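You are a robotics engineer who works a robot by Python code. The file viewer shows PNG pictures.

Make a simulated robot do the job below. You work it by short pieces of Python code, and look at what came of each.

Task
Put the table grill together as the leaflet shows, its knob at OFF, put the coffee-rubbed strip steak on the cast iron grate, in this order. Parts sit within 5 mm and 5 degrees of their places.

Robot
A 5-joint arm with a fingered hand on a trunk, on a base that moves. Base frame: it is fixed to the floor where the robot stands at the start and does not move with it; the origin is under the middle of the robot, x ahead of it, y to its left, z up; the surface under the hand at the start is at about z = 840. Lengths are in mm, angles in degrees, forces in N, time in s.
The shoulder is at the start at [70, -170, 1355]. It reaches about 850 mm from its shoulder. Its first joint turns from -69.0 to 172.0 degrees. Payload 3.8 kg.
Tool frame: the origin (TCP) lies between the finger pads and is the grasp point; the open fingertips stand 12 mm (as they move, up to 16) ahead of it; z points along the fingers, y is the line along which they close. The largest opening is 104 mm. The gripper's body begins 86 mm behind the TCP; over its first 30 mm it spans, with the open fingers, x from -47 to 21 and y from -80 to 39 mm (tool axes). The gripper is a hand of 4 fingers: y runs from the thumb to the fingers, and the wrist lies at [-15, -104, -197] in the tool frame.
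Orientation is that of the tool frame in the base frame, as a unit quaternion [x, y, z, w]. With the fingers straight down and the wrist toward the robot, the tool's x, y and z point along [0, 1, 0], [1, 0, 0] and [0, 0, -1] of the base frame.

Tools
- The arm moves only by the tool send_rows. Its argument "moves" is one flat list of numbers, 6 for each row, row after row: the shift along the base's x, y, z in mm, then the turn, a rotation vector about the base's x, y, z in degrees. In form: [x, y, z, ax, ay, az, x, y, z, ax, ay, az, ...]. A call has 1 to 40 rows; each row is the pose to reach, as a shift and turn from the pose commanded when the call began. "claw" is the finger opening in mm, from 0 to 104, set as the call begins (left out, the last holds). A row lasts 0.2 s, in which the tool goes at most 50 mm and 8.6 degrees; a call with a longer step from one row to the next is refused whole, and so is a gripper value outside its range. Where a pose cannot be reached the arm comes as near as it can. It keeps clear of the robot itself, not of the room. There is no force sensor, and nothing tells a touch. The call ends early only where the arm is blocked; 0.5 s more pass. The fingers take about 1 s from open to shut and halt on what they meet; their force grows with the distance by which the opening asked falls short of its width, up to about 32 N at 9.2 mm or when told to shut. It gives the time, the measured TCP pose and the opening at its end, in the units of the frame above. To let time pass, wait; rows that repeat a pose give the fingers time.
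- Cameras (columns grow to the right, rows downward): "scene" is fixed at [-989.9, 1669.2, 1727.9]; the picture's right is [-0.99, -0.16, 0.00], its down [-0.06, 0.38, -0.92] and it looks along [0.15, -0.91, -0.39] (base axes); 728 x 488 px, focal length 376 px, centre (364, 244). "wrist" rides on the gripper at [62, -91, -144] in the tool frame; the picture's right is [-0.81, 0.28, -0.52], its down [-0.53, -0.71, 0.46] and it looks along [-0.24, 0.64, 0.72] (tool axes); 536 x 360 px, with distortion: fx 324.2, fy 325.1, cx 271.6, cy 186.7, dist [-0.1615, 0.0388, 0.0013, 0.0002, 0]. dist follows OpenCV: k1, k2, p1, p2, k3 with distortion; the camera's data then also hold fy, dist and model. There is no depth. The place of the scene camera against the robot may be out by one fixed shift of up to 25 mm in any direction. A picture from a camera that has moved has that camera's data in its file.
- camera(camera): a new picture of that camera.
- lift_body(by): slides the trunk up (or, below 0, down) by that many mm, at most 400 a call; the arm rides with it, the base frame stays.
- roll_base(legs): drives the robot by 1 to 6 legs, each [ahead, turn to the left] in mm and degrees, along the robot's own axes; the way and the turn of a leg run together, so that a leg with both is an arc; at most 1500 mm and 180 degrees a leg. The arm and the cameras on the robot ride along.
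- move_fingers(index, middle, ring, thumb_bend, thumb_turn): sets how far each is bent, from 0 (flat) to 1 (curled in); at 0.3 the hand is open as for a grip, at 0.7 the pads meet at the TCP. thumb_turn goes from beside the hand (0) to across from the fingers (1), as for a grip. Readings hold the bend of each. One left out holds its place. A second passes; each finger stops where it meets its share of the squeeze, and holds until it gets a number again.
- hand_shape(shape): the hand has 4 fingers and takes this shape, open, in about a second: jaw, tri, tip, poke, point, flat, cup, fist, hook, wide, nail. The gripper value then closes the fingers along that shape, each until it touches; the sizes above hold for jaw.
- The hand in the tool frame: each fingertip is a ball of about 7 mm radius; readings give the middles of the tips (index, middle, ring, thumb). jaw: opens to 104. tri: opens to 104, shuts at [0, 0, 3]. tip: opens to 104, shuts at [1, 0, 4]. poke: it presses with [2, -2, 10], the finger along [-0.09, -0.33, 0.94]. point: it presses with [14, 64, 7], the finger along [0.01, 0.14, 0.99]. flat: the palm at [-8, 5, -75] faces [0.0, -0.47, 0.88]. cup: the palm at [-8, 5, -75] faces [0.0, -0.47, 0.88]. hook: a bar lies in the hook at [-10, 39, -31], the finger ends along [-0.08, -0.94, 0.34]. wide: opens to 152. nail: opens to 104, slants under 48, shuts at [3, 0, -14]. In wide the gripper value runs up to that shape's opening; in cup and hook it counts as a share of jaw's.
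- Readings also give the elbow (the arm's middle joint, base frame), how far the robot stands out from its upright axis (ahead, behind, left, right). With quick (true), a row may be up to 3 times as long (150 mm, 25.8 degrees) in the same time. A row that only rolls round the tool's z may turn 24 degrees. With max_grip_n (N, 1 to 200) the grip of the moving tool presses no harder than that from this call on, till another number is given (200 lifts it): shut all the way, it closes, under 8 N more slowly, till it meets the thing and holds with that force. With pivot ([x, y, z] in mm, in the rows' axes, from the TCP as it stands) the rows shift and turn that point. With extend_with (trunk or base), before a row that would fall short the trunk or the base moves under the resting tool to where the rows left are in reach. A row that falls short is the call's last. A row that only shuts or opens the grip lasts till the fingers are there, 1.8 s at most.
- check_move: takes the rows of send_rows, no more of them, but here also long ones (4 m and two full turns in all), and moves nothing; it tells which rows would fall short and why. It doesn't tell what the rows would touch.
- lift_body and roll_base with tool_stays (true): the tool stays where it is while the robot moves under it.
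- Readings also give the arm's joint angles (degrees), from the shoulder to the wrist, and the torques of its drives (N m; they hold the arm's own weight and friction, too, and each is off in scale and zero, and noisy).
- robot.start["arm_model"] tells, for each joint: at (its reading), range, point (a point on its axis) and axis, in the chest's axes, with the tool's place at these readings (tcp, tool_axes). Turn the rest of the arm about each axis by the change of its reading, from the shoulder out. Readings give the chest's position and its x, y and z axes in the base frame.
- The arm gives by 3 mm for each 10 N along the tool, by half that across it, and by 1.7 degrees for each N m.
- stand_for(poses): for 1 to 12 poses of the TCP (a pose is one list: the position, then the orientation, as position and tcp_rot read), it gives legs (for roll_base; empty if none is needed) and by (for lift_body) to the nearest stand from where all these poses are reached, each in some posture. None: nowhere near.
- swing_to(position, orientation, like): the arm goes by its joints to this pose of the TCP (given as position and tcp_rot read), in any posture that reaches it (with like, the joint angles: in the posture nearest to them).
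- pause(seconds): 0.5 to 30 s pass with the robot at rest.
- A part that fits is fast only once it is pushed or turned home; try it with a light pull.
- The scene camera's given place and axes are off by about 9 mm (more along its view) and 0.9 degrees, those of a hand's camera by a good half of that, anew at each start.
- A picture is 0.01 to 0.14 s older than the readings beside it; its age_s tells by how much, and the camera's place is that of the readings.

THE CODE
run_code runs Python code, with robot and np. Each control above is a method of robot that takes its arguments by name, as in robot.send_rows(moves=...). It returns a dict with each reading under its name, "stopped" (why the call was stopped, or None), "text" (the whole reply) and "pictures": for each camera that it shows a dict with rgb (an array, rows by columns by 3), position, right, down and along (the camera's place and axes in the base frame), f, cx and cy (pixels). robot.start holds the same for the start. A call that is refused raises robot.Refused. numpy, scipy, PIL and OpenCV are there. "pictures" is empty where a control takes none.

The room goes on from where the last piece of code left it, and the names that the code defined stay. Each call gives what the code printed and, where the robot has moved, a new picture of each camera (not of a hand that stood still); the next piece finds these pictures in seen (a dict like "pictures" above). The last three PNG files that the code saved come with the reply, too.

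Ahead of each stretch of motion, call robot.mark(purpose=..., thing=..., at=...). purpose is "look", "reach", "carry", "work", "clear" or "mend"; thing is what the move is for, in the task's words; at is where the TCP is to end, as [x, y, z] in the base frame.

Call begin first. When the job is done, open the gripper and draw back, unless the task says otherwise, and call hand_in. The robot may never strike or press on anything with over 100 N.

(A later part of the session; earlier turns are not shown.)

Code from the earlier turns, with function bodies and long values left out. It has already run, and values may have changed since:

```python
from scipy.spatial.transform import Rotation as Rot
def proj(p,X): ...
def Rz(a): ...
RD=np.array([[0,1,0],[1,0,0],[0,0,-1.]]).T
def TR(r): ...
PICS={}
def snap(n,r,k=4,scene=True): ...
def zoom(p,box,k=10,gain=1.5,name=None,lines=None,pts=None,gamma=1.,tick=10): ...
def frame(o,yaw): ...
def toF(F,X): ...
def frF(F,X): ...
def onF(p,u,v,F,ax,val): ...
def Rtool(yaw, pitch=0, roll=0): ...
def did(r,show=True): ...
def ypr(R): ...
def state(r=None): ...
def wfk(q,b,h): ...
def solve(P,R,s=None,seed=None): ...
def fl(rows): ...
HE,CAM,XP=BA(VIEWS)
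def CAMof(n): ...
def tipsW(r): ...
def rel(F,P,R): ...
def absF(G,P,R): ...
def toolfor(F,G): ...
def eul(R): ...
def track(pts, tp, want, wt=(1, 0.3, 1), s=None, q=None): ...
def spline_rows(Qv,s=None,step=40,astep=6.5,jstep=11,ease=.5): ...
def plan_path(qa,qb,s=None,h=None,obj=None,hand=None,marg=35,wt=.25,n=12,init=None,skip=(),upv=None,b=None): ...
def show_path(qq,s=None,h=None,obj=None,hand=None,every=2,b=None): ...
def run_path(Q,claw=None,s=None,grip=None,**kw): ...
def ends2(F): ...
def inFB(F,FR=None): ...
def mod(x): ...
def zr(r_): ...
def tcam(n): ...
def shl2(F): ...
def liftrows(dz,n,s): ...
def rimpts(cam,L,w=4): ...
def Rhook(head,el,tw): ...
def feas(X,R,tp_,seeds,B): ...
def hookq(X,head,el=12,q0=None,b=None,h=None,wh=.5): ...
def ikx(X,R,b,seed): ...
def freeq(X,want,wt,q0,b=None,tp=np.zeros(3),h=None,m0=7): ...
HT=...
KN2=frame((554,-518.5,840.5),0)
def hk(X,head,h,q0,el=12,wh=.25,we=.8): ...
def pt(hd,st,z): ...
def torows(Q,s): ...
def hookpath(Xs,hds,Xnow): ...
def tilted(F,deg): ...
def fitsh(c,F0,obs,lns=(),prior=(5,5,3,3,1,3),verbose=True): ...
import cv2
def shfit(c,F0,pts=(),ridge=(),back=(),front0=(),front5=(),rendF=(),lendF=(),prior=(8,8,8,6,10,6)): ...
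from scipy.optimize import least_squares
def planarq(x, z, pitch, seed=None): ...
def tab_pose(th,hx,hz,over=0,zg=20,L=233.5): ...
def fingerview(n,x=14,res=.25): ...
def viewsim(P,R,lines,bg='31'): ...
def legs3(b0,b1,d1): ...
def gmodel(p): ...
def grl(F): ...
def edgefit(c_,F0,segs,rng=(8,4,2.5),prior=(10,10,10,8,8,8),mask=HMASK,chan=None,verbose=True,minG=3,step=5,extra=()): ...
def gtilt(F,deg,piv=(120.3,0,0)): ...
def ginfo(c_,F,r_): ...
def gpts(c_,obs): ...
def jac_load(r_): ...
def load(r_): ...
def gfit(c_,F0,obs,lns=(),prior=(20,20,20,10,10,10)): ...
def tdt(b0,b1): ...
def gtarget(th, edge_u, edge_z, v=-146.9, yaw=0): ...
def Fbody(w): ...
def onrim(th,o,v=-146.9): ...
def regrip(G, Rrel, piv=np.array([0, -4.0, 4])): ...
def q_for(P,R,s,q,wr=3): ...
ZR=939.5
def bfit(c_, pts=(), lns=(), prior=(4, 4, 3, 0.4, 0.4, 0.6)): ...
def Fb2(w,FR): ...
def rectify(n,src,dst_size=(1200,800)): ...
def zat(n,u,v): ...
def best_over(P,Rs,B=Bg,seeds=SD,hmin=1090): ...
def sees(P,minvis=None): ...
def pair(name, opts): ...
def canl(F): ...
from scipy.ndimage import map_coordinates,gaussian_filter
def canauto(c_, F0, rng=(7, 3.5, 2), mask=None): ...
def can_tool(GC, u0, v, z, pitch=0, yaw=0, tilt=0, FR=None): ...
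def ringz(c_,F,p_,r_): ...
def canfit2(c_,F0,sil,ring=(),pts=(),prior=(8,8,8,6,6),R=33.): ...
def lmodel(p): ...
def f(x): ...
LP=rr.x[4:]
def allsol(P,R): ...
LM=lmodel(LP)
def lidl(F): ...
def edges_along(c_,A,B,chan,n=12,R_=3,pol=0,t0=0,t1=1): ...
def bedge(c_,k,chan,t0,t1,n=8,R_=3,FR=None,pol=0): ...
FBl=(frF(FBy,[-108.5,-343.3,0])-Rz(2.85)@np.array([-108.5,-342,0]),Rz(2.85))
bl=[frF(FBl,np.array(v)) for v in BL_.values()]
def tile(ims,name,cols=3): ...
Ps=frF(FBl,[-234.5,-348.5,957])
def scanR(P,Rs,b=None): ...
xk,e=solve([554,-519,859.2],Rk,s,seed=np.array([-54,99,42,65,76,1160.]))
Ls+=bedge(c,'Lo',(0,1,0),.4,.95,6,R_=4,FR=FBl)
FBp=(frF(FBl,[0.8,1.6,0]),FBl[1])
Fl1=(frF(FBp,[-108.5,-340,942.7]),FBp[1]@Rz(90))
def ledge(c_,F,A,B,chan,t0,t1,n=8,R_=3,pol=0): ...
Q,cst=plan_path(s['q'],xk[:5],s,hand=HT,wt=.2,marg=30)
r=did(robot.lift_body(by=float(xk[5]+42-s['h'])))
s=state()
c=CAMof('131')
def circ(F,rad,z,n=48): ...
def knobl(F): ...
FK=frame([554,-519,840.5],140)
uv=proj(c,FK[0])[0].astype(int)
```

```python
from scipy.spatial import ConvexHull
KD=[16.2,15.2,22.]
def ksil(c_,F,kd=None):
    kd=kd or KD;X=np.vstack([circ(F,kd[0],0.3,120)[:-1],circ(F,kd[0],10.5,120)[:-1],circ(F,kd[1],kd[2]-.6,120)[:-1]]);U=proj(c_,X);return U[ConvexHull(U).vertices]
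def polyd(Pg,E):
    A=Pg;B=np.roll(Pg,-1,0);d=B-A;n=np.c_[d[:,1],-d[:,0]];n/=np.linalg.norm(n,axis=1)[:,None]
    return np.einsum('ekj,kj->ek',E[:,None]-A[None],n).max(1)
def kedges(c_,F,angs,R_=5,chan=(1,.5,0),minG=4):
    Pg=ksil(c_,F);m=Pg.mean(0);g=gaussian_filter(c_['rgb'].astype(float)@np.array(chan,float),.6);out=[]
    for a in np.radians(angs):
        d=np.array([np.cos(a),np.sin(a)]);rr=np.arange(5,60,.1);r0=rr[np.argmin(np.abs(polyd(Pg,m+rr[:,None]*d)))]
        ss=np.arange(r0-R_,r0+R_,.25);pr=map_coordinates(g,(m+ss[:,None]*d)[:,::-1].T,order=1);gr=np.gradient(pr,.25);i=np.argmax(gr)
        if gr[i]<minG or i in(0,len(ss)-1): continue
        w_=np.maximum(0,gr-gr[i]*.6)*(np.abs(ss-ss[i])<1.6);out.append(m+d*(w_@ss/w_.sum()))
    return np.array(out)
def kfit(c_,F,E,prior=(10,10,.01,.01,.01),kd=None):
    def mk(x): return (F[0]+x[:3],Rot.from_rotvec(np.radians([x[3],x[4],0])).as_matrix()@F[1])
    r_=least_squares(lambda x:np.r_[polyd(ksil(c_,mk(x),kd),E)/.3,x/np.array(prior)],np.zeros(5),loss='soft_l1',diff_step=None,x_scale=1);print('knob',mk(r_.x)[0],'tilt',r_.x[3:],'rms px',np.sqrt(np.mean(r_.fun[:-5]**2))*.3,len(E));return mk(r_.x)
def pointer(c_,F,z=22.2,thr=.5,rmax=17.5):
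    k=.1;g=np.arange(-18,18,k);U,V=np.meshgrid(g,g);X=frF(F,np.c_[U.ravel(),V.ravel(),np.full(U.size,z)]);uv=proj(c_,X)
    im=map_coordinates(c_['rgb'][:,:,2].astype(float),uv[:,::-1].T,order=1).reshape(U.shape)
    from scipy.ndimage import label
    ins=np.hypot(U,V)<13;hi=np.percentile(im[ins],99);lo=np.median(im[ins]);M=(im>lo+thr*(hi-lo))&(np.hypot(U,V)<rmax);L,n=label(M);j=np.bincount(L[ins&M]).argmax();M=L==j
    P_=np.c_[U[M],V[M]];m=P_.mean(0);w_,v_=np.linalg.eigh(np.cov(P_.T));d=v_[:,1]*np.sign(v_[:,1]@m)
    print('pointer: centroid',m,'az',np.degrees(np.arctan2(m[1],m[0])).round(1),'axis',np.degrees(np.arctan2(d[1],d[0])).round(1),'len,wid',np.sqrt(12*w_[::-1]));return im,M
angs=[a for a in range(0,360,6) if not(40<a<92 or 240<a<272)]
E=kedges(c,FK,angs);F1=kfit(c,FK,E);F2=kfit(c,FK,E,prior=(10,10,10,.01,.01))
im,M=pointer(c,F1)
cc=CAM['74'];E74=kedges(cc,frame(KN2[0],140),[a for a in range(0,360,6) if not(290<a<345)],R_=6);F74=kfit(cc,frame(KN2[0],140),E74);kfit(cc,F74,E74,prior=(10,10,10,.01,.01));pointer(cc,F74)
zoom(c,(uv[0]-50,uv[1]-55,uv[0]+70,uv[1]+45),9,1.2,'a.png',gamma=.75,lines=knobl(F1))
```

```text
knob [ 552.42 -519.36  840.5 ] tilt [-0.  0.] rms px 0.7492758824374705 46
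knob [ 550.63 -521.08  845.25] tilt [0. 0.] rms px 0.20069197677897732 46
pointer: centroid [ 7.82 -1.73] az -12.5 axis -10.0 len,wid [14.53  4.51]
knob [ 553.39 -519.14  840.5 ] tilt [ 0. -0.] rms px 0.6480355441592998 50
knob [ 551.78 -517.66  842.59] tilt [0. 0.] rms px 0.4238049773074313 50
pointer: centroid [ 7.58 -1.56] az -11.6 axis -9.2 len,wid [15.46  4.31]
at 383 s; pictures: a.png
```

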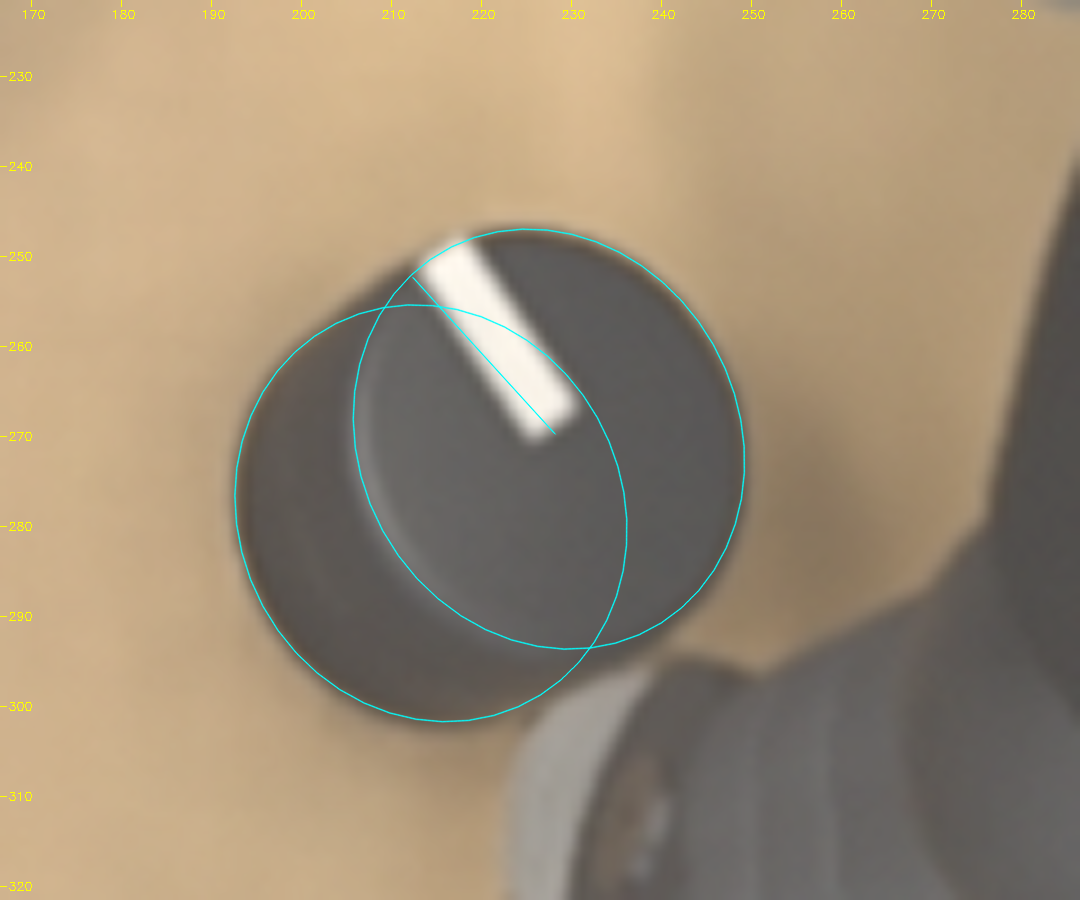

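```python
# knob size
def fk_(x):
    out=[]
    for cc,EE,xy in((c,E,x[3:5]),(CAM['74'],E74,x[5:7])):
        out+=list(polyd(ksil(cc,frame([xy[0],xy[1],841],0),list(x[:3])),EE))
    return np.array(out)
r_=least_squares(fk_,np.r_[KD,552.4,-519.4,553.4,-519.1],loss='soft_l1',f_scale=.4);print(r_.x,np.sqrt(np.mean(r_.fun**2)))
for yaw in (14,17,20,22,24,26):
    x_,e=solve(Ps+[0,0,2],Rtool(yaw,0,0),s,seed=np.array([-25,23,132,-74,36,1407.]));J=[]
    for d in ([1,0,0],[0,1,0]):
        y_,_=solve(Ps+[0,0,2]+d,Rtool(yaw,0,0),s,seed=x_);J.append((y_-x_).round(1))
    print(yaw,x_.round(1),round(e,3),J)
for n,uvb,uvt in (('127',None,None),('128',None,None),('129',None,None),('130',None,None)):
    pass
ims=[]
for n in('127','128','129','130'):
    cc=CAM[n];uv_=proj(cc,frF(FBl,[-234.5,-348.5,945]))[0].astype(int);ims.append(zoom(cc,(max(0,uv_[0]-25),uv_[1]-25,max(0,uv_[0]-25)+50,uv_[1]+25),12,1.2,None,tick=10))
tile(ims,'a.png',2)
```

```text
[  16.77   15.91   21.    552.61 -519.61  553.64 -519.09] 0.12771755369722249
14 [ -18.6   25.5  144.   -95.    43.3 1335.7] 2.288 [array([ 0.2,  0. ,  0. , -0.2, -0. , -0.7]), array([ 0.3, -0.2,  0. , -0.2, -0.2, -0.6])]
17 [ -21.    25.2  141.7  -89.4   41.3 1352. ] 0.0 [array([-0.1,  0. , -0.4,  0.5,  0. ,  1.9]), array([ 0.4, -0.2,  0.2, -0.5, -0.2, -1.8])]
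20 [ -23.7   24.4  137.1  -81.1   38.9 1381. ] 0.0 [array([ 0. , -0. , -0.4,  0.4, -0. ,  1.9]), array([ 0.3, -0.2,  0.2, -0.5, -0.2, -1.6])]
22 [ -25.1   23.6  133.4  -75.4   36.9 1402.7] 0.0 [array([ 0. , -0. , -0.5,  0.4, -0. ,  2.1]), array([ 0.2, -0.1,  0.2, -0.4, -0.2, -1.5])]
24 [ -26.1   22.3  128.9  -69.2   34.4 1427.8] 0.0 [array([ 0.1, -0.1, -0.5,  0.4, -0.1,  2.3]), array([ 0.2, -0.1,  0.2, -0.4, -0.1, -1.5])]
26 [ -26.5   20.5  123.   -62.3   31.4 1458.6] 0.0 [array([ 0.1, -0.1, -0.6,  0.5, -0.1,  2.6]), array([ 0.1, -0.1,  0.3, -0.4, -0.1, -1.6])]
at 383 s; pictures: a.png
```

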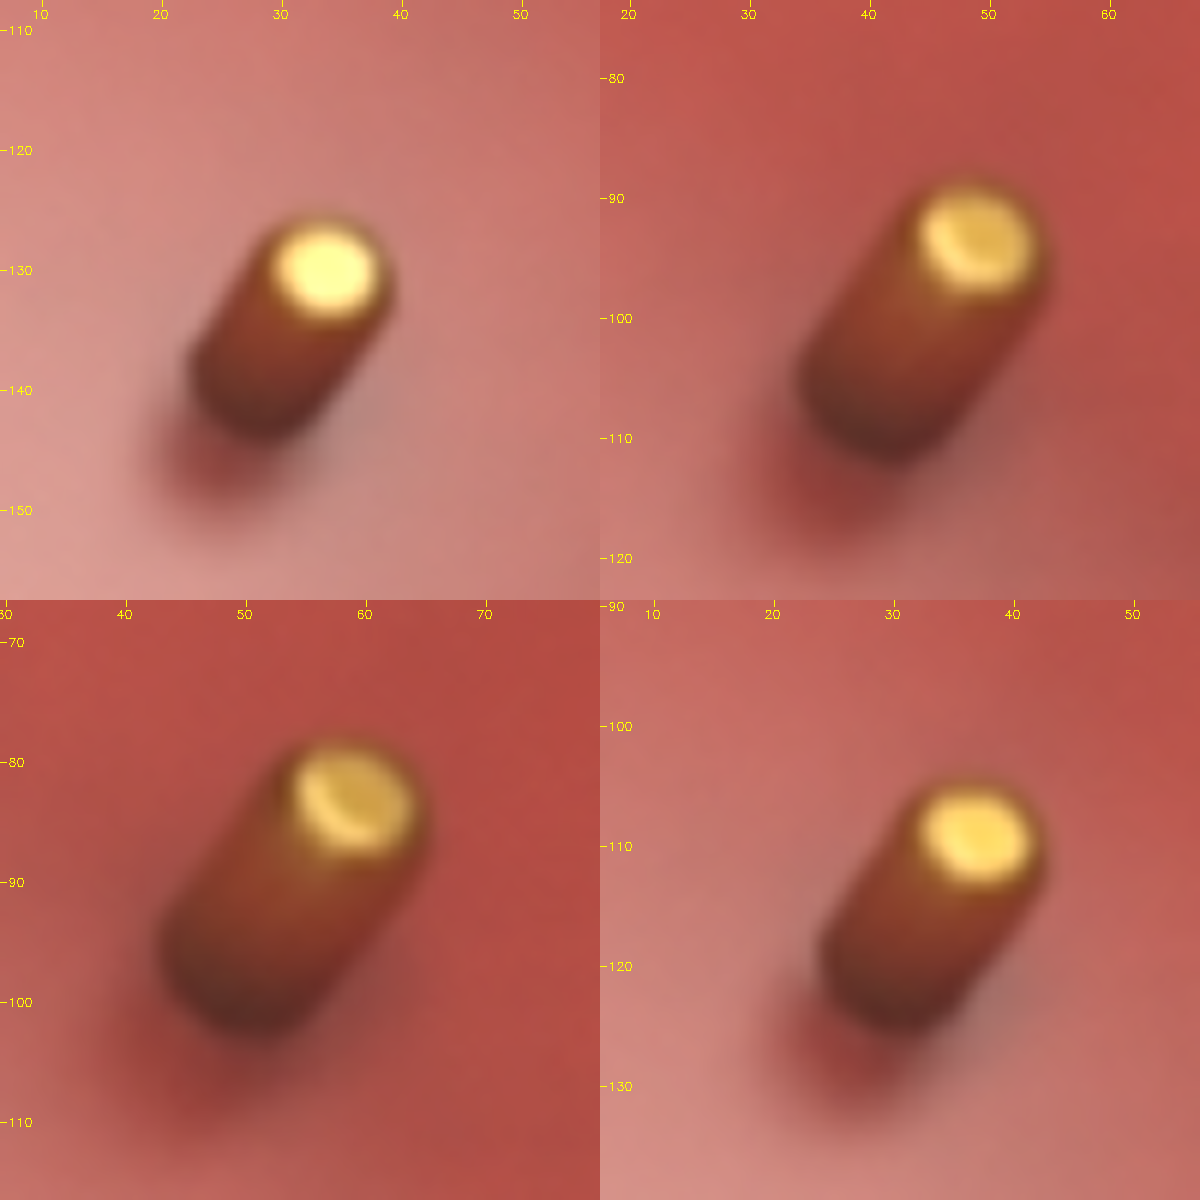

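```python
KD=[16.8,15.9,21.]
FK=frame([552.6,-519.6,841],130);im,M=pointer(c,FK,z=21.3)
s=state()
Pg=FK[0]+[0,0,18.2]-Rtool(60,0,0)@np.array([.6,-.5,0])
t=np.array([.1,.3,.55,.78,.93,1.]);pts=[s['P']+(Pg-s['P'])*np.array([min(1,1.8*a),min(1,1.8*a),a]) for a in t]
Qs=track(pts,np.zeros(3),np.array([60,0,0]),wt=(.01,3,3),s=s)
for q in Qs:
    p,m=wfk(q,s['b'],s['h']);print(q,p+s['dP'],eul(s['dR']@m))
rows=torows(Qs,s);print(robot.check_move(moves=fl(rows))['text'].split('\n')[0])
```

```text
pointer: centroid [ 8.3  -0.58] az -4.0 axis 0.1 len,wid [14.58  4.53]
[-53.79  98.63  41.41  64.6   76.78] [ 556.02 -517.61  897.36] [69.53  0.    0.  ]
[-53.76  97.91  42.67  62.4   77.38] [ 554.86 -518.42  888.88] [67.92  0.    0.  ]
[-53.71  96.99  44.26  59.53  78.24] [ 553.4  -519.44  878.28] [65.74  0.    0.  ]
[-53.57  96.2   45.94  56.25  79.68] [ 553.37 -519.47  868.53] [63.02  0.    0.  ]
[-53.48  95.67  47.07  54.02  80.69] [ 553.37 -519.47  862.17] [61.12  0.    0.  ]
[-53.44  95.43  47.6   52.95  81.19] [ 553.37 -519.47  859.2 ] [60.21  0.    0.  ]
every row is in reach
at 383 s; pictures: scene, wrist
```

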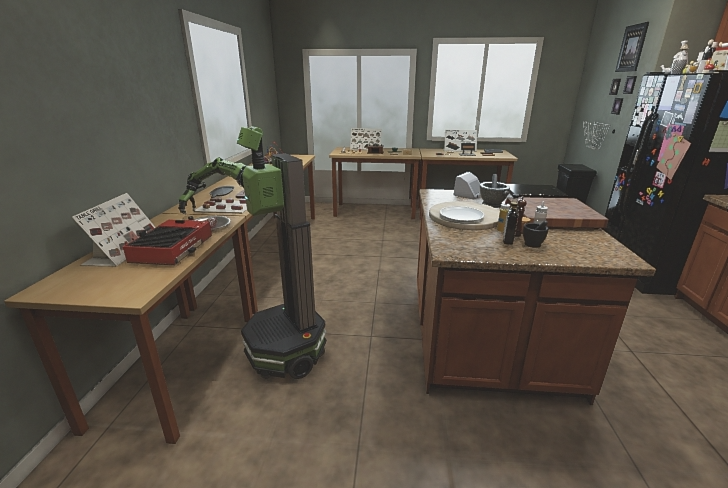

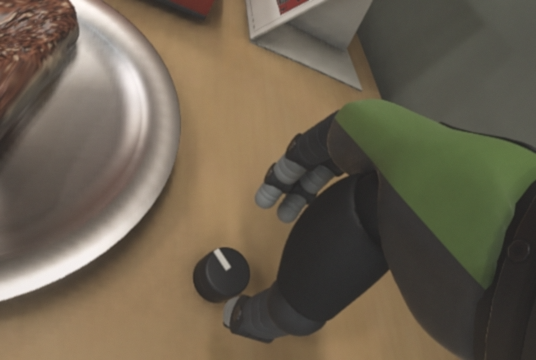

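```python
r=did(robot.send_rows(moves=fl(rows),claw=50));s=state()
snap('132',r,scene=False);c=CAMof('132')
E=kedges(c,FK,[a for a in range(0,360,6) if 110<a<250],R_=6);F1=kfit(c,frame(FK[0],130),E)
print(rel(F1,s['P'],s['R'])[0],r['fingertips'],tipsW(r))
zoom(c,(200,180,320,310),8,1.5,'a.png',gamma=.75,lines=knobl(F1))
```

```text
None t 384.2 P [552.9, -520.9, 859.4] w 50.0 q [-53.5, 95.5, 47.6, 53.1, 81.3] base [-153.3, -250.8, 42.5] h 1200.6 ypr [60.2, -0.1, 0.1]
knob [ 552.4  -520.13  841.  ] tilt [-0. -0.] rms px 0.07773106974430279 22
[ 0.79  0.47 18.4 ] [[9.2, 32.1, 3.6], [-9.0, 32.0, 3.9], [-24.8, -7.1, -55.3], [-0.3, -32.7, 3.0]] [[ 560.86 -488.48  855.73]
 [ 576.6  -497.61  855.41]
 [ 571.03 -539.31  914.68]
 [ 536.9  -549.43  856.48]]
at 384 s; pictures: scene, wrist, a.png
```

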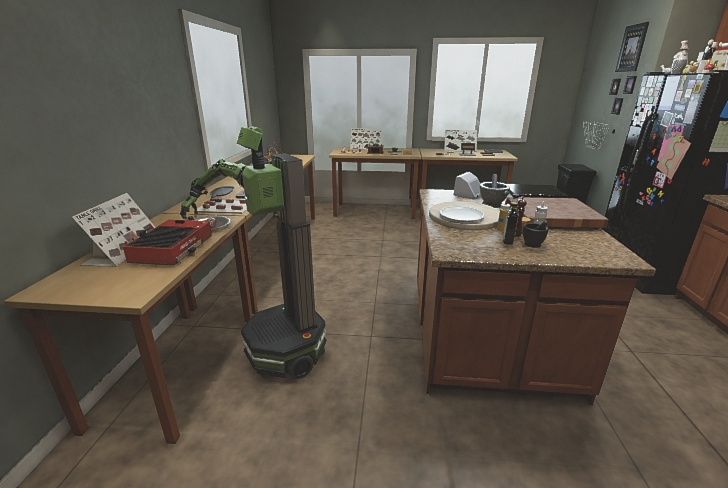

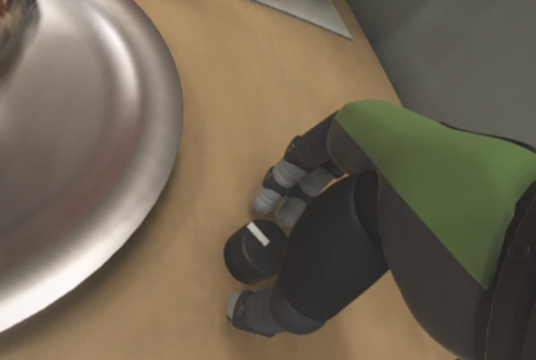

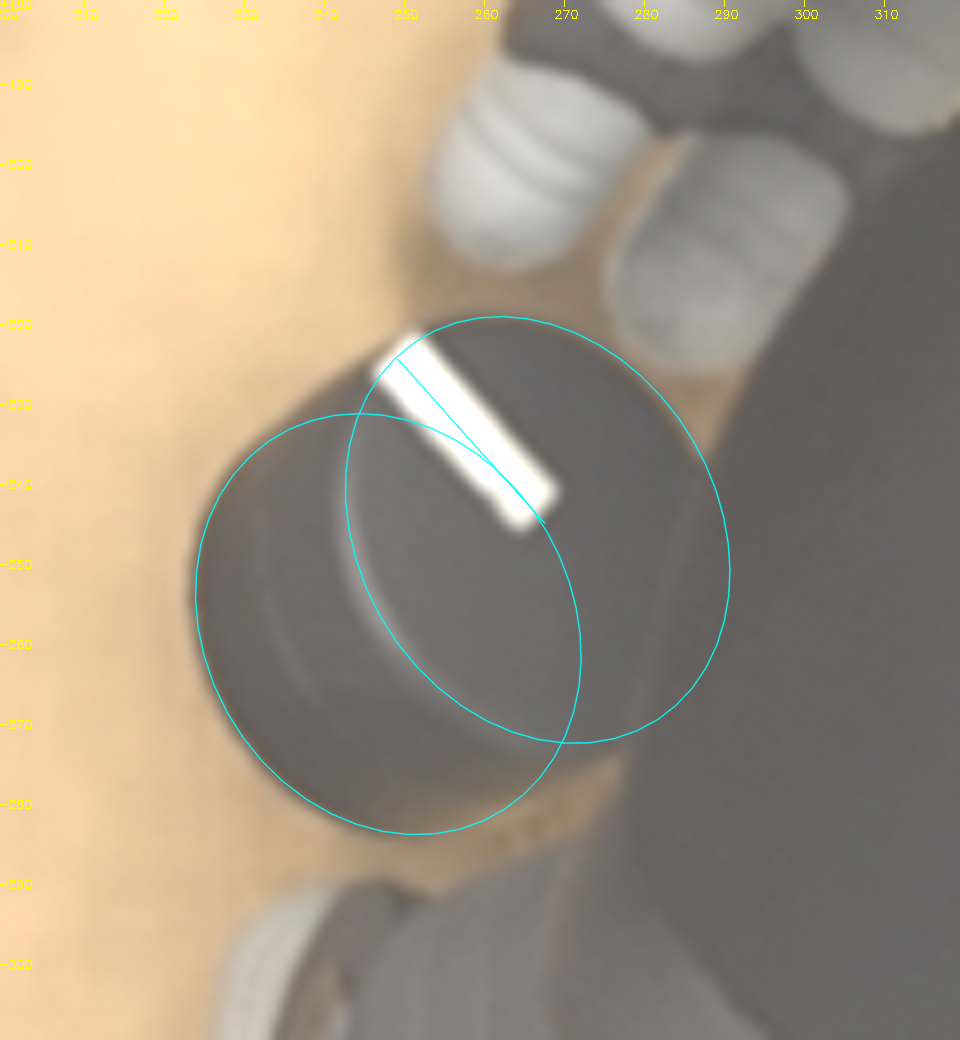

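```python
GK0=rel(F1,s['P'],s['R'])
r=did(robot.send_rows(moves=[0,0,0,0,0,0],claw=0,max_grip_n=18));s=state()
snap('133',r,scene=False);c=CAMof('133');print(r['fingertips'],r['bend'])
Fn=absF(GK0,s['P'],s['R'])
zoom(c,(200,180,320,310),8,1.5,'a.png',gamma=.75,lines=[circ(Fn,16.8,0),circ(Fn,15.9,20.5),frF(Fn,[[0,0,22],[15,0,22]])])
```

```text
None t 386.1 P [552.8, -520.8, 858.5] w 23.8 q [-53.5, 95.5, 47.5, 53.1, 81.2] base [-153.3, -250.8, 42.5] h 1200.7 ypr [60.3, -0.1, 0.1]
[[9.4, 16.6, 4.1], [-10.4, 17.7, 4.4], [-24.8, -6.6, -60.9], [0.1, -22.3, 3.2]] [0.62, 0.62, 0.99, 0.59, 1.0]
at 386 s; pictures: scene, wrist, a.png
```

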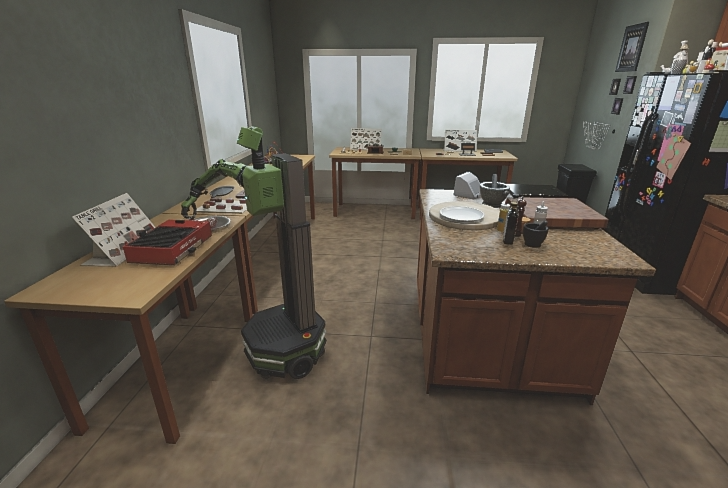

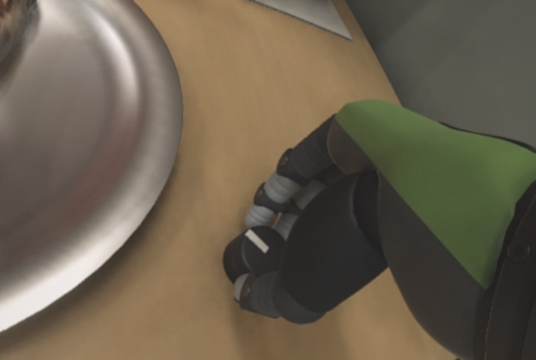

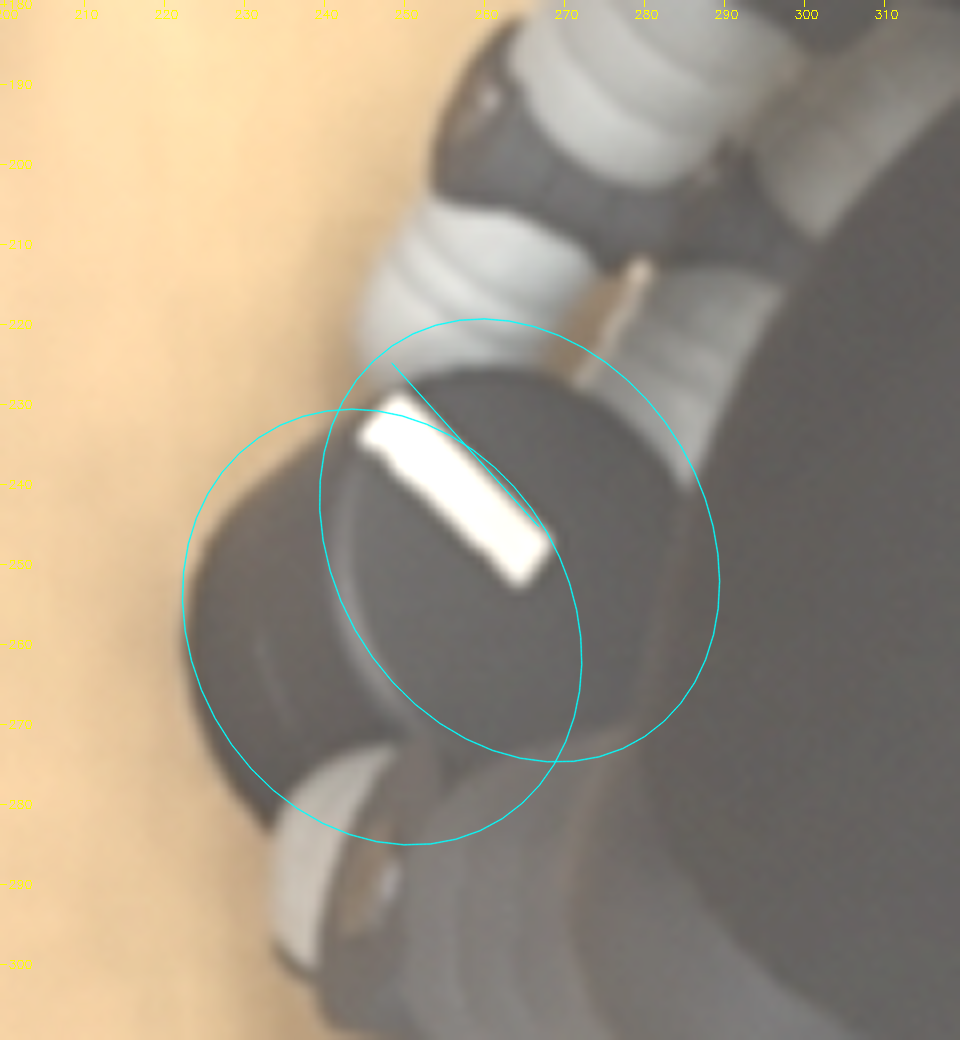

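```python
robot.mark(purpose='carry',thing='knob',at=[275,-211,958])
r=did(robot.lift_body(by=235));s=state()
snap('134',r,scene=False);c=CAMof('134');print(r['fingertips'],r['bend'])
ims=[zoom(CAM[n],(215,210,295,295),9,1.7,None,gamma=.7) for n in('133','134')]
tile(ims,'a.png',2)
```

```text
None t 389.4 P [552.9, -520.7, 1092.2] w 22.6 q [-53.5, 95.4, 47.5, 53.2, 81.2] base [-153.3, -250.8, 42.5] h 1435.7 ypr [60.3, -0.1, 0.1]
[[9.4, 16.6, 4.1], [-10.4, 17.7, 4.4], [-24.6, -4.4, -65.8], [-0.3, -21.6, 3.5]] [0.62, 0.62, 1.0, 0.58, 1.0]
at 389 s; pictures: scene, wrist, a.png
```

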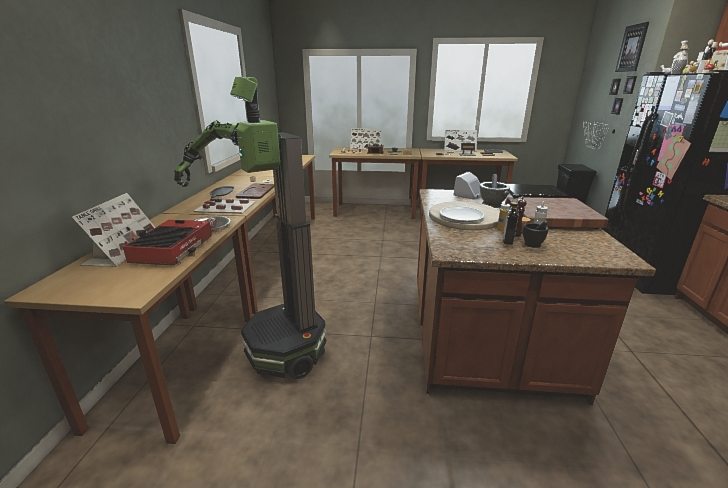

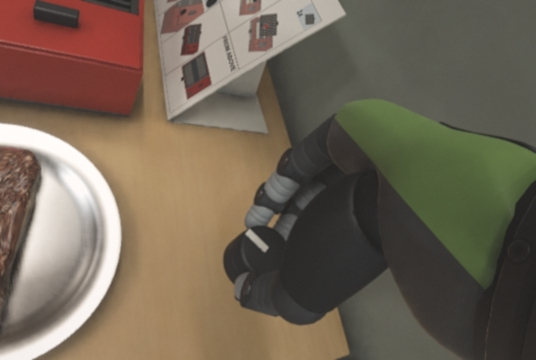

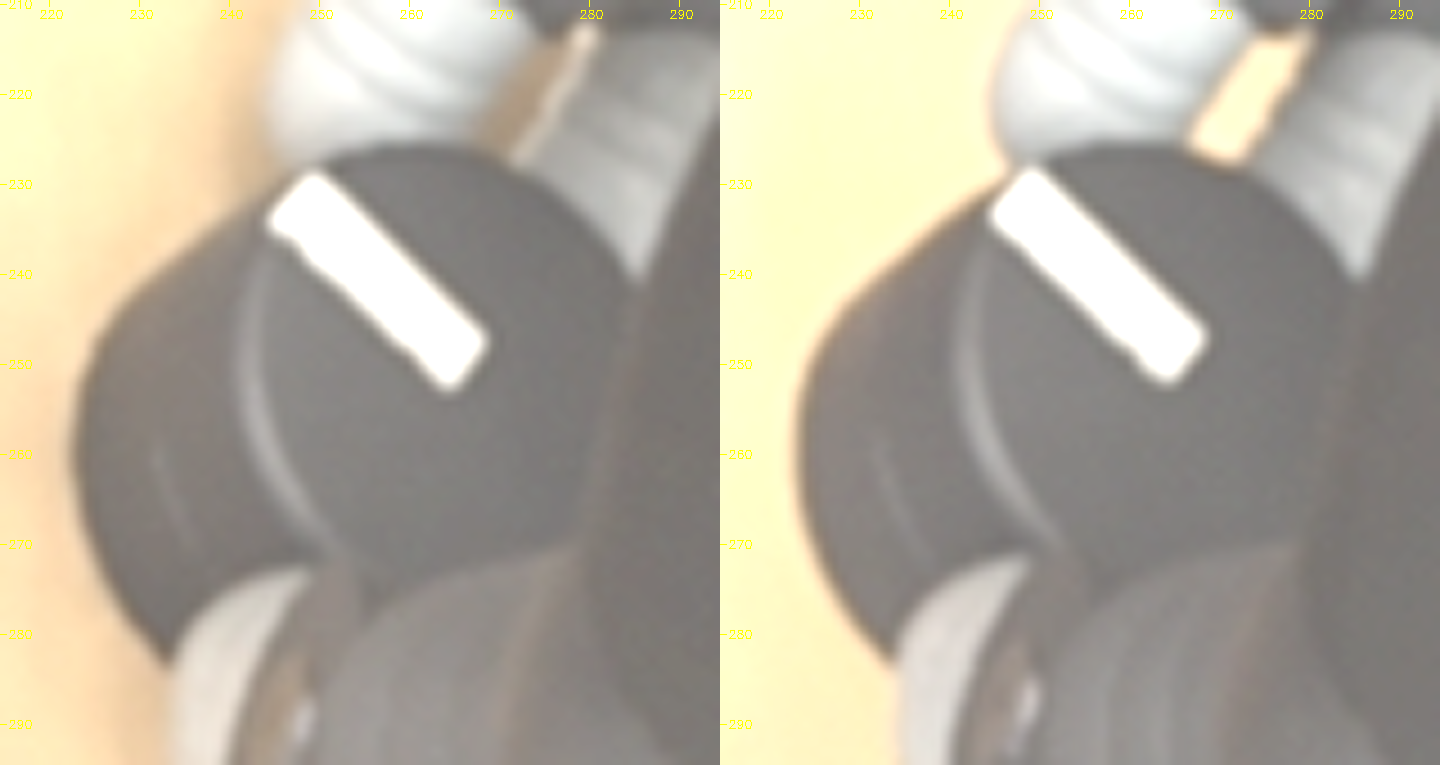

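```python
def tcpose(n):
    return TR(PICS[n]['r'])
def barpts(c_,F,z=22.3):
    # pixel centroid and two axis points of the white bar
    k=.1;g=np.arange(-18,18,k);U,V=np.meshgrid(g,g);X=frF(F,np.c_[U.ravel(),V.ravel(),np.full(U.size,z)]);uv=proj(c_,X)
    im=map_coordinates(c_['rgb'][:,:,2].astype(float),uv[:,::-1].T,order=1).reshape(U.shape);out=[]
    for x in (3,5,7,9,11,13):
        j=np.argmin(abs(g-x));pr=im[:,j-8:j+9].mean(1);w=np.abs(g)<7;pr=pr[w];gg=g[w];lo=np.percentile(pr,20);hi=pr.max();M=np.clip((pr-lo)/(hi-lo)-.3,0,.4);out.append((x,M@gg/M.sum()))
    out=np.array(out);a,b=np.polyfit(out[:,0],out[:,1],1)
    pr=im[np.abs(g-(a*1+b))<1].mean(0);w=(g>-5)&(g<6);lo=pr[w].min();hi=pr[w].max();x0=np.interp((lo+hi)/2,np.maximum.accumulate(pr[w]),g[w])
    return np.degrees(np.arctan(a)),a*8+b,x0
c2=CAM['132'];P2,R2=tcpose('132');F2=absF(GK0,P2,R2)
A1=list(range(135,228,4));A2=list(range(270,330,4))
E2=kedges(c2,F2,A1+A2,R_=4,chan=(.6,.6,.3),minG=2);print(polyd(ksil(c2,F2),E2).round(1));F2b=kfit(c2,F2,E2,prior=(10,10,.01,10,10));print('bar',barpts(c2,F2),barpts(c2,F2b))
for n in('133','134'):
    cc=CAM[n];P_,R_=tcpose(n);F_=absF((GK0[0]+[0,-3.2,0],GK0[1]),P_,R_);F_=(F_[0],F_[1]@Rz(4))
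    E_=kedges(cc,F_,list(range(140,232,4))+A2,R_=4,chan=(.6,.6,.3),minG=2)
    Fa=kfit(cc,F_,E_,prior=(10,10,.01,.01,.01));Fb=kfit(cc,F_,E_,prior=(10,10,.01,10,10))
    print(n,rel(Fa,P_,R_)[0],barpts(cc,Fa),rel(Fb,P_,R_)[0],barpts(cc,Fb),eul(Fb[1]@RD))
zoom(cc,(215,210,295,295),10,1.5,'a.png',gamma=.75,lines=[circ(Fb,16.8,0),circ(Fb,15.9,20.5),frF(Fb,[[0,0,22.3],[15,0,22.3]])])
```

```text
[ 0.1 -0.  -0.   0.  -0.1  0.   0.  -0.  -0.1 -0.   0.1  0.   0.1 -0.1  0.2 -0.  -0.1  0.   0.   0.   0.2 -0.2 -0.1 -0.   0.2  0.1  0.   0.1  0.2  0.4  0.3  0.3  0.7
  0.9  0.7  0.6  0.3  0.4  0.5]
knob [ 552.67 -519.86  841.  ] tilt [ 0.67 -1.52] rms px 0.2192106871227014 39
bar (np.float64(0.5900858868336527), np.float64(-0.014690617325632288), np.float64(0.8484870059428615)) (np.float64(0.2699571944457088), np.float64(-0.30593779687480077), np.float64(0.6371050268467607))
knob [ 551.94 -523.45  840.11] tilt [-0. -0.] rms px 0.16762454824877585 38
knob [ 552.09 -523.38  840.11] tilt [ 0.23 -1.21] rms px 0.15976423030872144 38
133 [-0.59 -2.69 18.4 ] (np.float64(0.690051516960994), np.float64(0.0005121719890402027), np.float64(0.7151909712338214)) [-0.69 -2.55 18.4 ] (np.float64(0.2374151924383251), np.float64(-0.30421288676686903), np.float64(0.511832505915798)) [134.13  -0.68  -1.03]
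knob [ 552.14 -523.   1073.81] tilt [-0. -0.] rms px 0.1900926772426011 38
knob [ 552.3  -523.07 1073.81] tilt [-0.69 -1.43] rms px 0.144439649461443 38
134 [-0.51 -2.33 18.4 ] (np.float64(0.7416005799576699), np.float64(-0.007676454551285974), np.float64(1.1204217674337373)) [-0.68 -2.31 18.4 ] (np.float64(-0.23004676410756064), np.float64(-0.290901722165251), np.float64(0.697248660999947)) [134.13  -1.49  -0.54]
at 389 s; pictures: a.png
```

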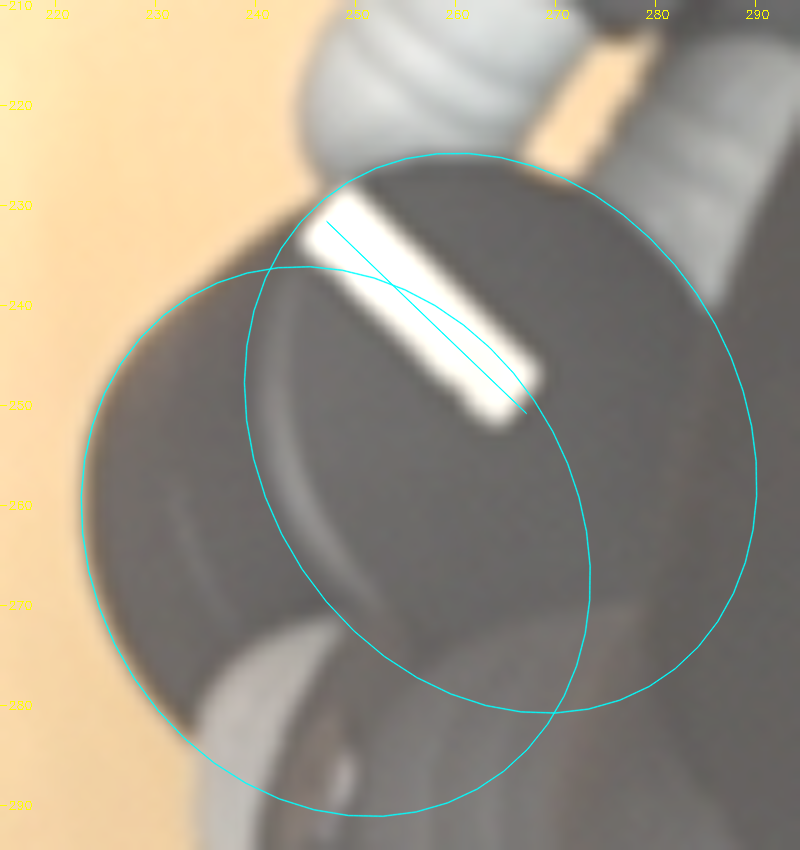

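```python
GK=rel((Fa[0],Fa[1]@Rz(.4)),P_,R_);print(GK)
s=state()
ST_=np.array([-234.5,-348.5])
Ft=(frF(FBl,[ST_[0],ST_[1],940.5]),FBl[1]@Rz(90.3));Pt,Rt=toolfor(Ft,GK);print(Pt,ypr(Rt))
xs,e=solve(Pt,Rt,s,seed=np.array([-23,24.7,138.6,-84,40,1371.]));print(xs,e)
KOBJ=frF(GK,np.array([[17,0,0],[-17,0,0],[0,17,0],[0,-17,0.]]))
Q,cst=plan_path(s['q'],xs[:5],s,hand=HT,obj=KOBJ,wt=.2,marg=35)
show_path(Q,s,hand=HT,obj=KOBJ,every=1)
rows,qq=spline_rows(Q[1:],s,step=42,astep=7,jstep=11);print(len(rows),robot.check_move(moves=fl(rows))['text'][:400])
```

```text
(array([-0.51, -2.33, 18.4 ]), array([[ 0.96,  0.27,  0.  ],
       [ 0.27, -0.96, -0.  ],
       [ 0.  ,  0.  , -1.  ]]))
[ 277.13 -210.19  959.03] [19.0, -0.1, 0.1]
[ -22.53   24.29  137.84  -83.31   39.54 1376.31] 2.9302844138485655e-13
0 [-53.5  95.4  47.5  53.2  81.2] [ 552.39 -521.71 1093.63] [60.26 -0.16  0.13] {}
1 [-50.99  92.95  56.92  42.91  79.1 ] [ 545.67 -488.34 1065.01] [59.47  2.53 -1.16] {}
2 [-48.64  90.11  66.09  32.02  76.84] [ 535.97 -455.42 1040.7 ] [58.01  4.91 -2.81] {'plate': 142}
3 [-46.35  86.8   75.05  20.61  74.36] [ 523.29 -423.44 1021.23] [55.91  7.03 -4.64] {'table': 132, 'plate': 122}
4 [-44.07  82.93  83.82   8.79  71.63] [ 507.65 -392.86 1007.01] [53.2   8.91 -6.46] {'table': 117, 'body': 131, 'plate': 107}
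5 [-41.72  78.43  92.36  -3.31  68.59] [ 489.11 -364.12  998.22] [49.9  10.5  -8.07] {'table': 108, 'body': 102, 'plate': 98}
6 [-39.26  73.2  100.62 -15.52  65.24] [ 467.7  -337.5   994.68] [46.03 11.71 -9.25] {'table': 104, 'body': 77, 'plate': 94, 'handle': 123}
7 [-36.68  67.17 108.51 -27.66  61.56] [ 443.42 -313.15  995.67] [41.64 12.42 -9.76] {'table': 105, 'body': 55, 'plate': 95, 'handle': 95}
8 [-33.96  60.2  115.91 -39.53  57.59] [ 416.12 -290.92  999.72] [36.79 12.43 -9.37] {'table': 109, 'body': 39, 'plate': 99, 'handle': 72}
9 [-31.14  52.11 122.57 -50.93  53.36] [ 385.38 -270.28 1004.43] [31.55 11.42 -7.83] {'table': 114, 'body': 34, 'plate': 104, 'handle': 53}
10 [-28.29  43.09 128.42 -61.89  48.92] [ 351.37 -250.39 1008.8 ] [26.36  9.02 -5.41] {'table': 119, 'body': 37, 'plate': 109, 'handle': 46}
11 [-25.43  33.69 133.51 -72.63  44.29] [ 315.   -230.79 1013.75] [21.96  5.12 -2.67] {'table': 125, 'body': 43, 'plate': 115, 'handle': 56, 'chest': 140}
12 [-22.53  24.29 137.84 -83.31  39.54] [ 276.62 -211.21 1019.85] [18.87 -0.19  0.11] {'table': 133, 'body': 51, 'plate': 123, 'handle': 85, 'chest': 125}
15 every row is in reach
fingertips at the last pose, as now bent (base frame): [[290.0, -197.0, 1017.0], [297.0, -213.0, 1016.0], [282.0, -236.0, 1087.0], [256.0, -218.0, 1018.0]]
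at 389 s; pictures: scene, wrist
```

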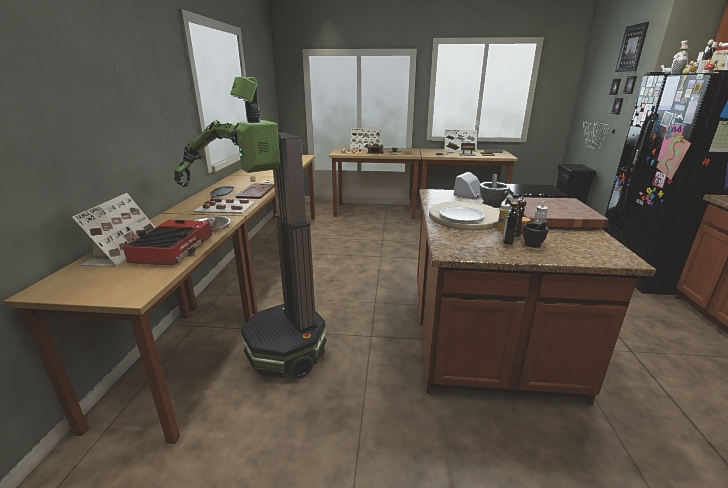

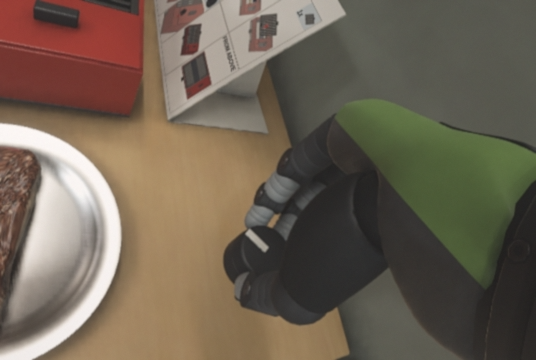

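```python
r=run_path(Q,s=s,step=42,astep=7,jstep=11);s=state()
snap('135',r,scene=False);c=CAMof('135')
Fn=absF(GK,s['P'],s['R']);print(inFB(Fn,FBl))
def steml(FR,uv=ST_,h=11,rad=3): F=(frF(FR,[uv[0],uv[1],ZR]),FR[1]);return [circ(F,rad,0),circ(F,rad,h)]
zoom(c,(0,0,400,360),3,1.3,'a.png',tick=50,lines=bl+steml(FBl)+lidl((frF(FBl,[-108,-340,942.7]),FBl[1]@Rz(90))))
```

```text
None t 392.9 P [276.9, -210.5, 1021.4] w 22.4 q [-22.4, 24.3, 137.9, -83.5, 39.4] base [-153.3, -250.8, 42.5] h 1436.5 ypr [19.0, -0.3, -0.0]
15 rows; joint miss [ 0.13  0.01  0.06 -0.19 -0.14] tips [[8.4, 17.1, 3.8], [-10.4, 17.7, 4.4], [-24.6, -4.4, -65.8], [-0.3, -21.6, 3.5]]
[-234.77 -348.84 1002.88   90.31    0.08    0.15]
at 393 s; pictures: scene, wrist, a.png
```

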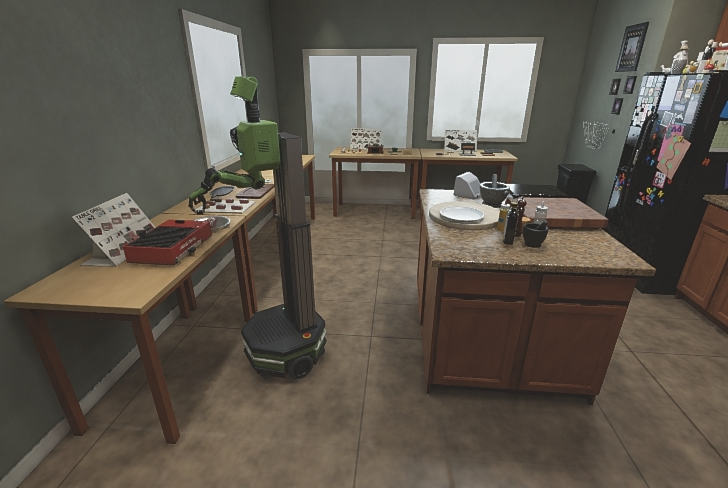

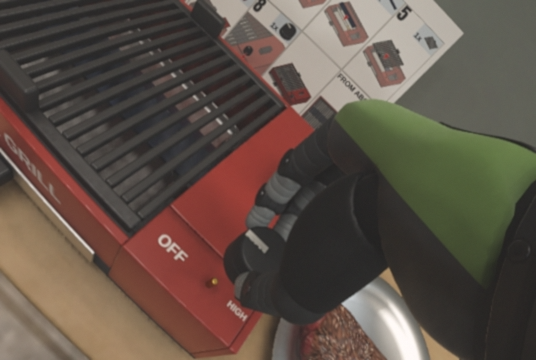

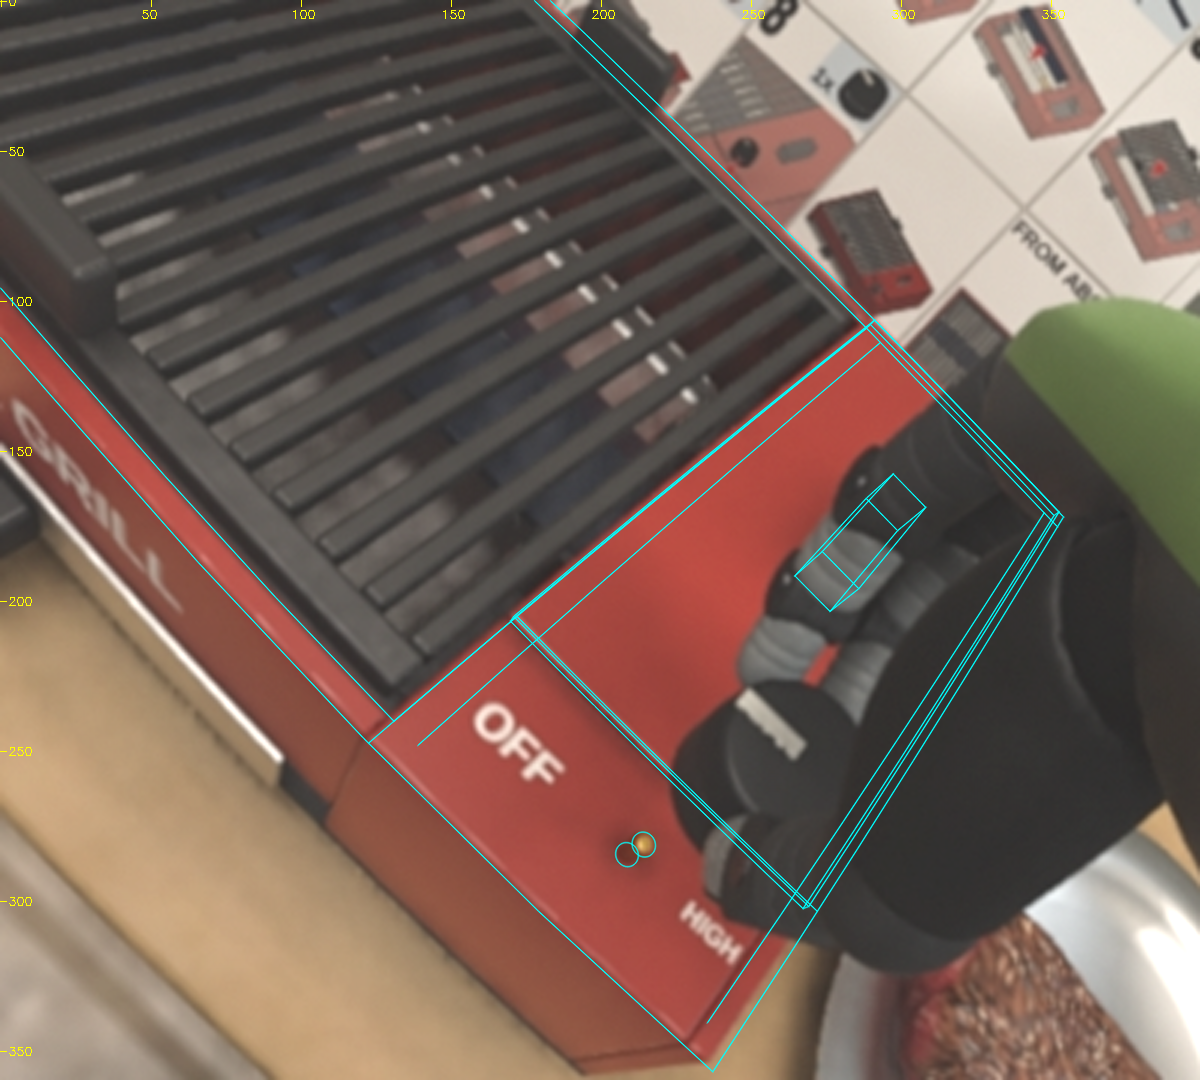

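```python
def blob(c_,uv,rad=6,ch=(0,1,0),frac=.5):
    x0,y0=int(round(uv[0]))-rad,int(round(uv[1]))-rad;g=c_['rgb'][y0:y0+2*rad+1,x0:x0+2*rad+1].astype(float)@np.array(ch,float);g=cv2.resize(g,None,fx=8,fy=8,interpolation=cv2.INTER_CUBIC)
    lo=np.percentile(g,30);M=g>lo+frac*(g.max()-lo);yy,xx=np.nonzero(M);return np.array([x0+(xx.mean()+.5)/8-.5,y0+(yy.mean()+.5)/8-.5])
def lab(c_,uvb,FR,box=(9,17)):
    # centroid of a white label, on the deck plane
    k=.2;U,V=np.meshgrid(np.arange(-box[0],box[0],k),np.arange(-box[1],box[1],k));X=frF(FR,np.c_[U.ravel()+uvb[0],V.ravel()+uvb[1],np.full(U.size,ZR)]);p=proj(c_,X)
    im=map_coordinates(c_['rgb'][:,:,2].astype(float),p[:,::-1].T,order=1).reshape(U.shape);lo=np.median(im);w=np.clip((im-lo)/(im.max()-lo)-.3,0,.4)
    m=np.array([(w*U).sum()/w.sum()+uvb[0],(w*V).sum()/w.sum()+uvb[1]]);return m,proj(c_,frF(FR,[m[0],m[1],ZR]))[0]
obs={'127':(33.8,130.1),'128':(49,93.5),'129':(59.2,83.6),'130':(37,109.3),'135':(214.3,281.2)}
OFFu={}
for n,uv_ in obs.items():
    obs[n]=blob(CAM[n],uv_,6,(0,1,-.8),.4);m,p=lab(CAM[n],(-233.5,-311),FBl);OFFu[n]=p
    print(n,obs[n],'off',m,[ (onF(CAM[n],*obs[n],FBl,2,ZR+h)[:2]-m).round(2).tolist() for h in(9,11,13)])
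zoom(c,(195,265,235,300),24,1.6,'a.png',tick=5,gamma=.8)
P_,R_=s['P'],s['R'];E_=kedges(c,Fn,list(range(140,232,4))+A2,R_=4,chan=(1,.2,0),minG=2);Fa=kfit(c,Fn,E_,prior=(10,10,.01,.01,.01));print(rel(Fa,P_,R_)[0],inFB(Fa,FBl),barpts(c,Fa))
print(toF(FBl,c['position']))
```

```text
127 [ 33.7  130.11] off [-234.2  -310.47] [[-0.74, -37.91], [-0.53, -38.93], [-0.31, -39.94]]
128 [48.69 93.83] off [-233.57 -308.91] [[-0.92, -37.78], [-0.61, -39.11], [-0.31, -40.45]]
129 [58.67 83.56] off [-234.95 -309.17] [[-0.89, -37.75], [-0.57, -39.2], [-0.25, -40.65]]
130 [ 36.84 109.33] off [-233.69 -308.63] [[-0.86, -37.88], [-0.58, -39.07], [-0.3, -40.26]]
135 [214.19 280.93] off [-233.8  -309.26] [[0.3, -39.7], [-0.62, -39.41], [-1.54, -39.11]]
knob [ 274.24 -213.31 1003.01] tilt [-0.  0.] rms px 0.1657268802240211 38
[-1.78 -3.35 18.4 ] [-235.4  -350.34 1002.88   90.31    0.08    0.15] (np.float64(-0.4873170058447931), np.float64(-0.08745551605367735), np.float64(1.4854164327405612))
[-334.61 -316.68 1167.94]
at 393 s; pictures: a.png
```

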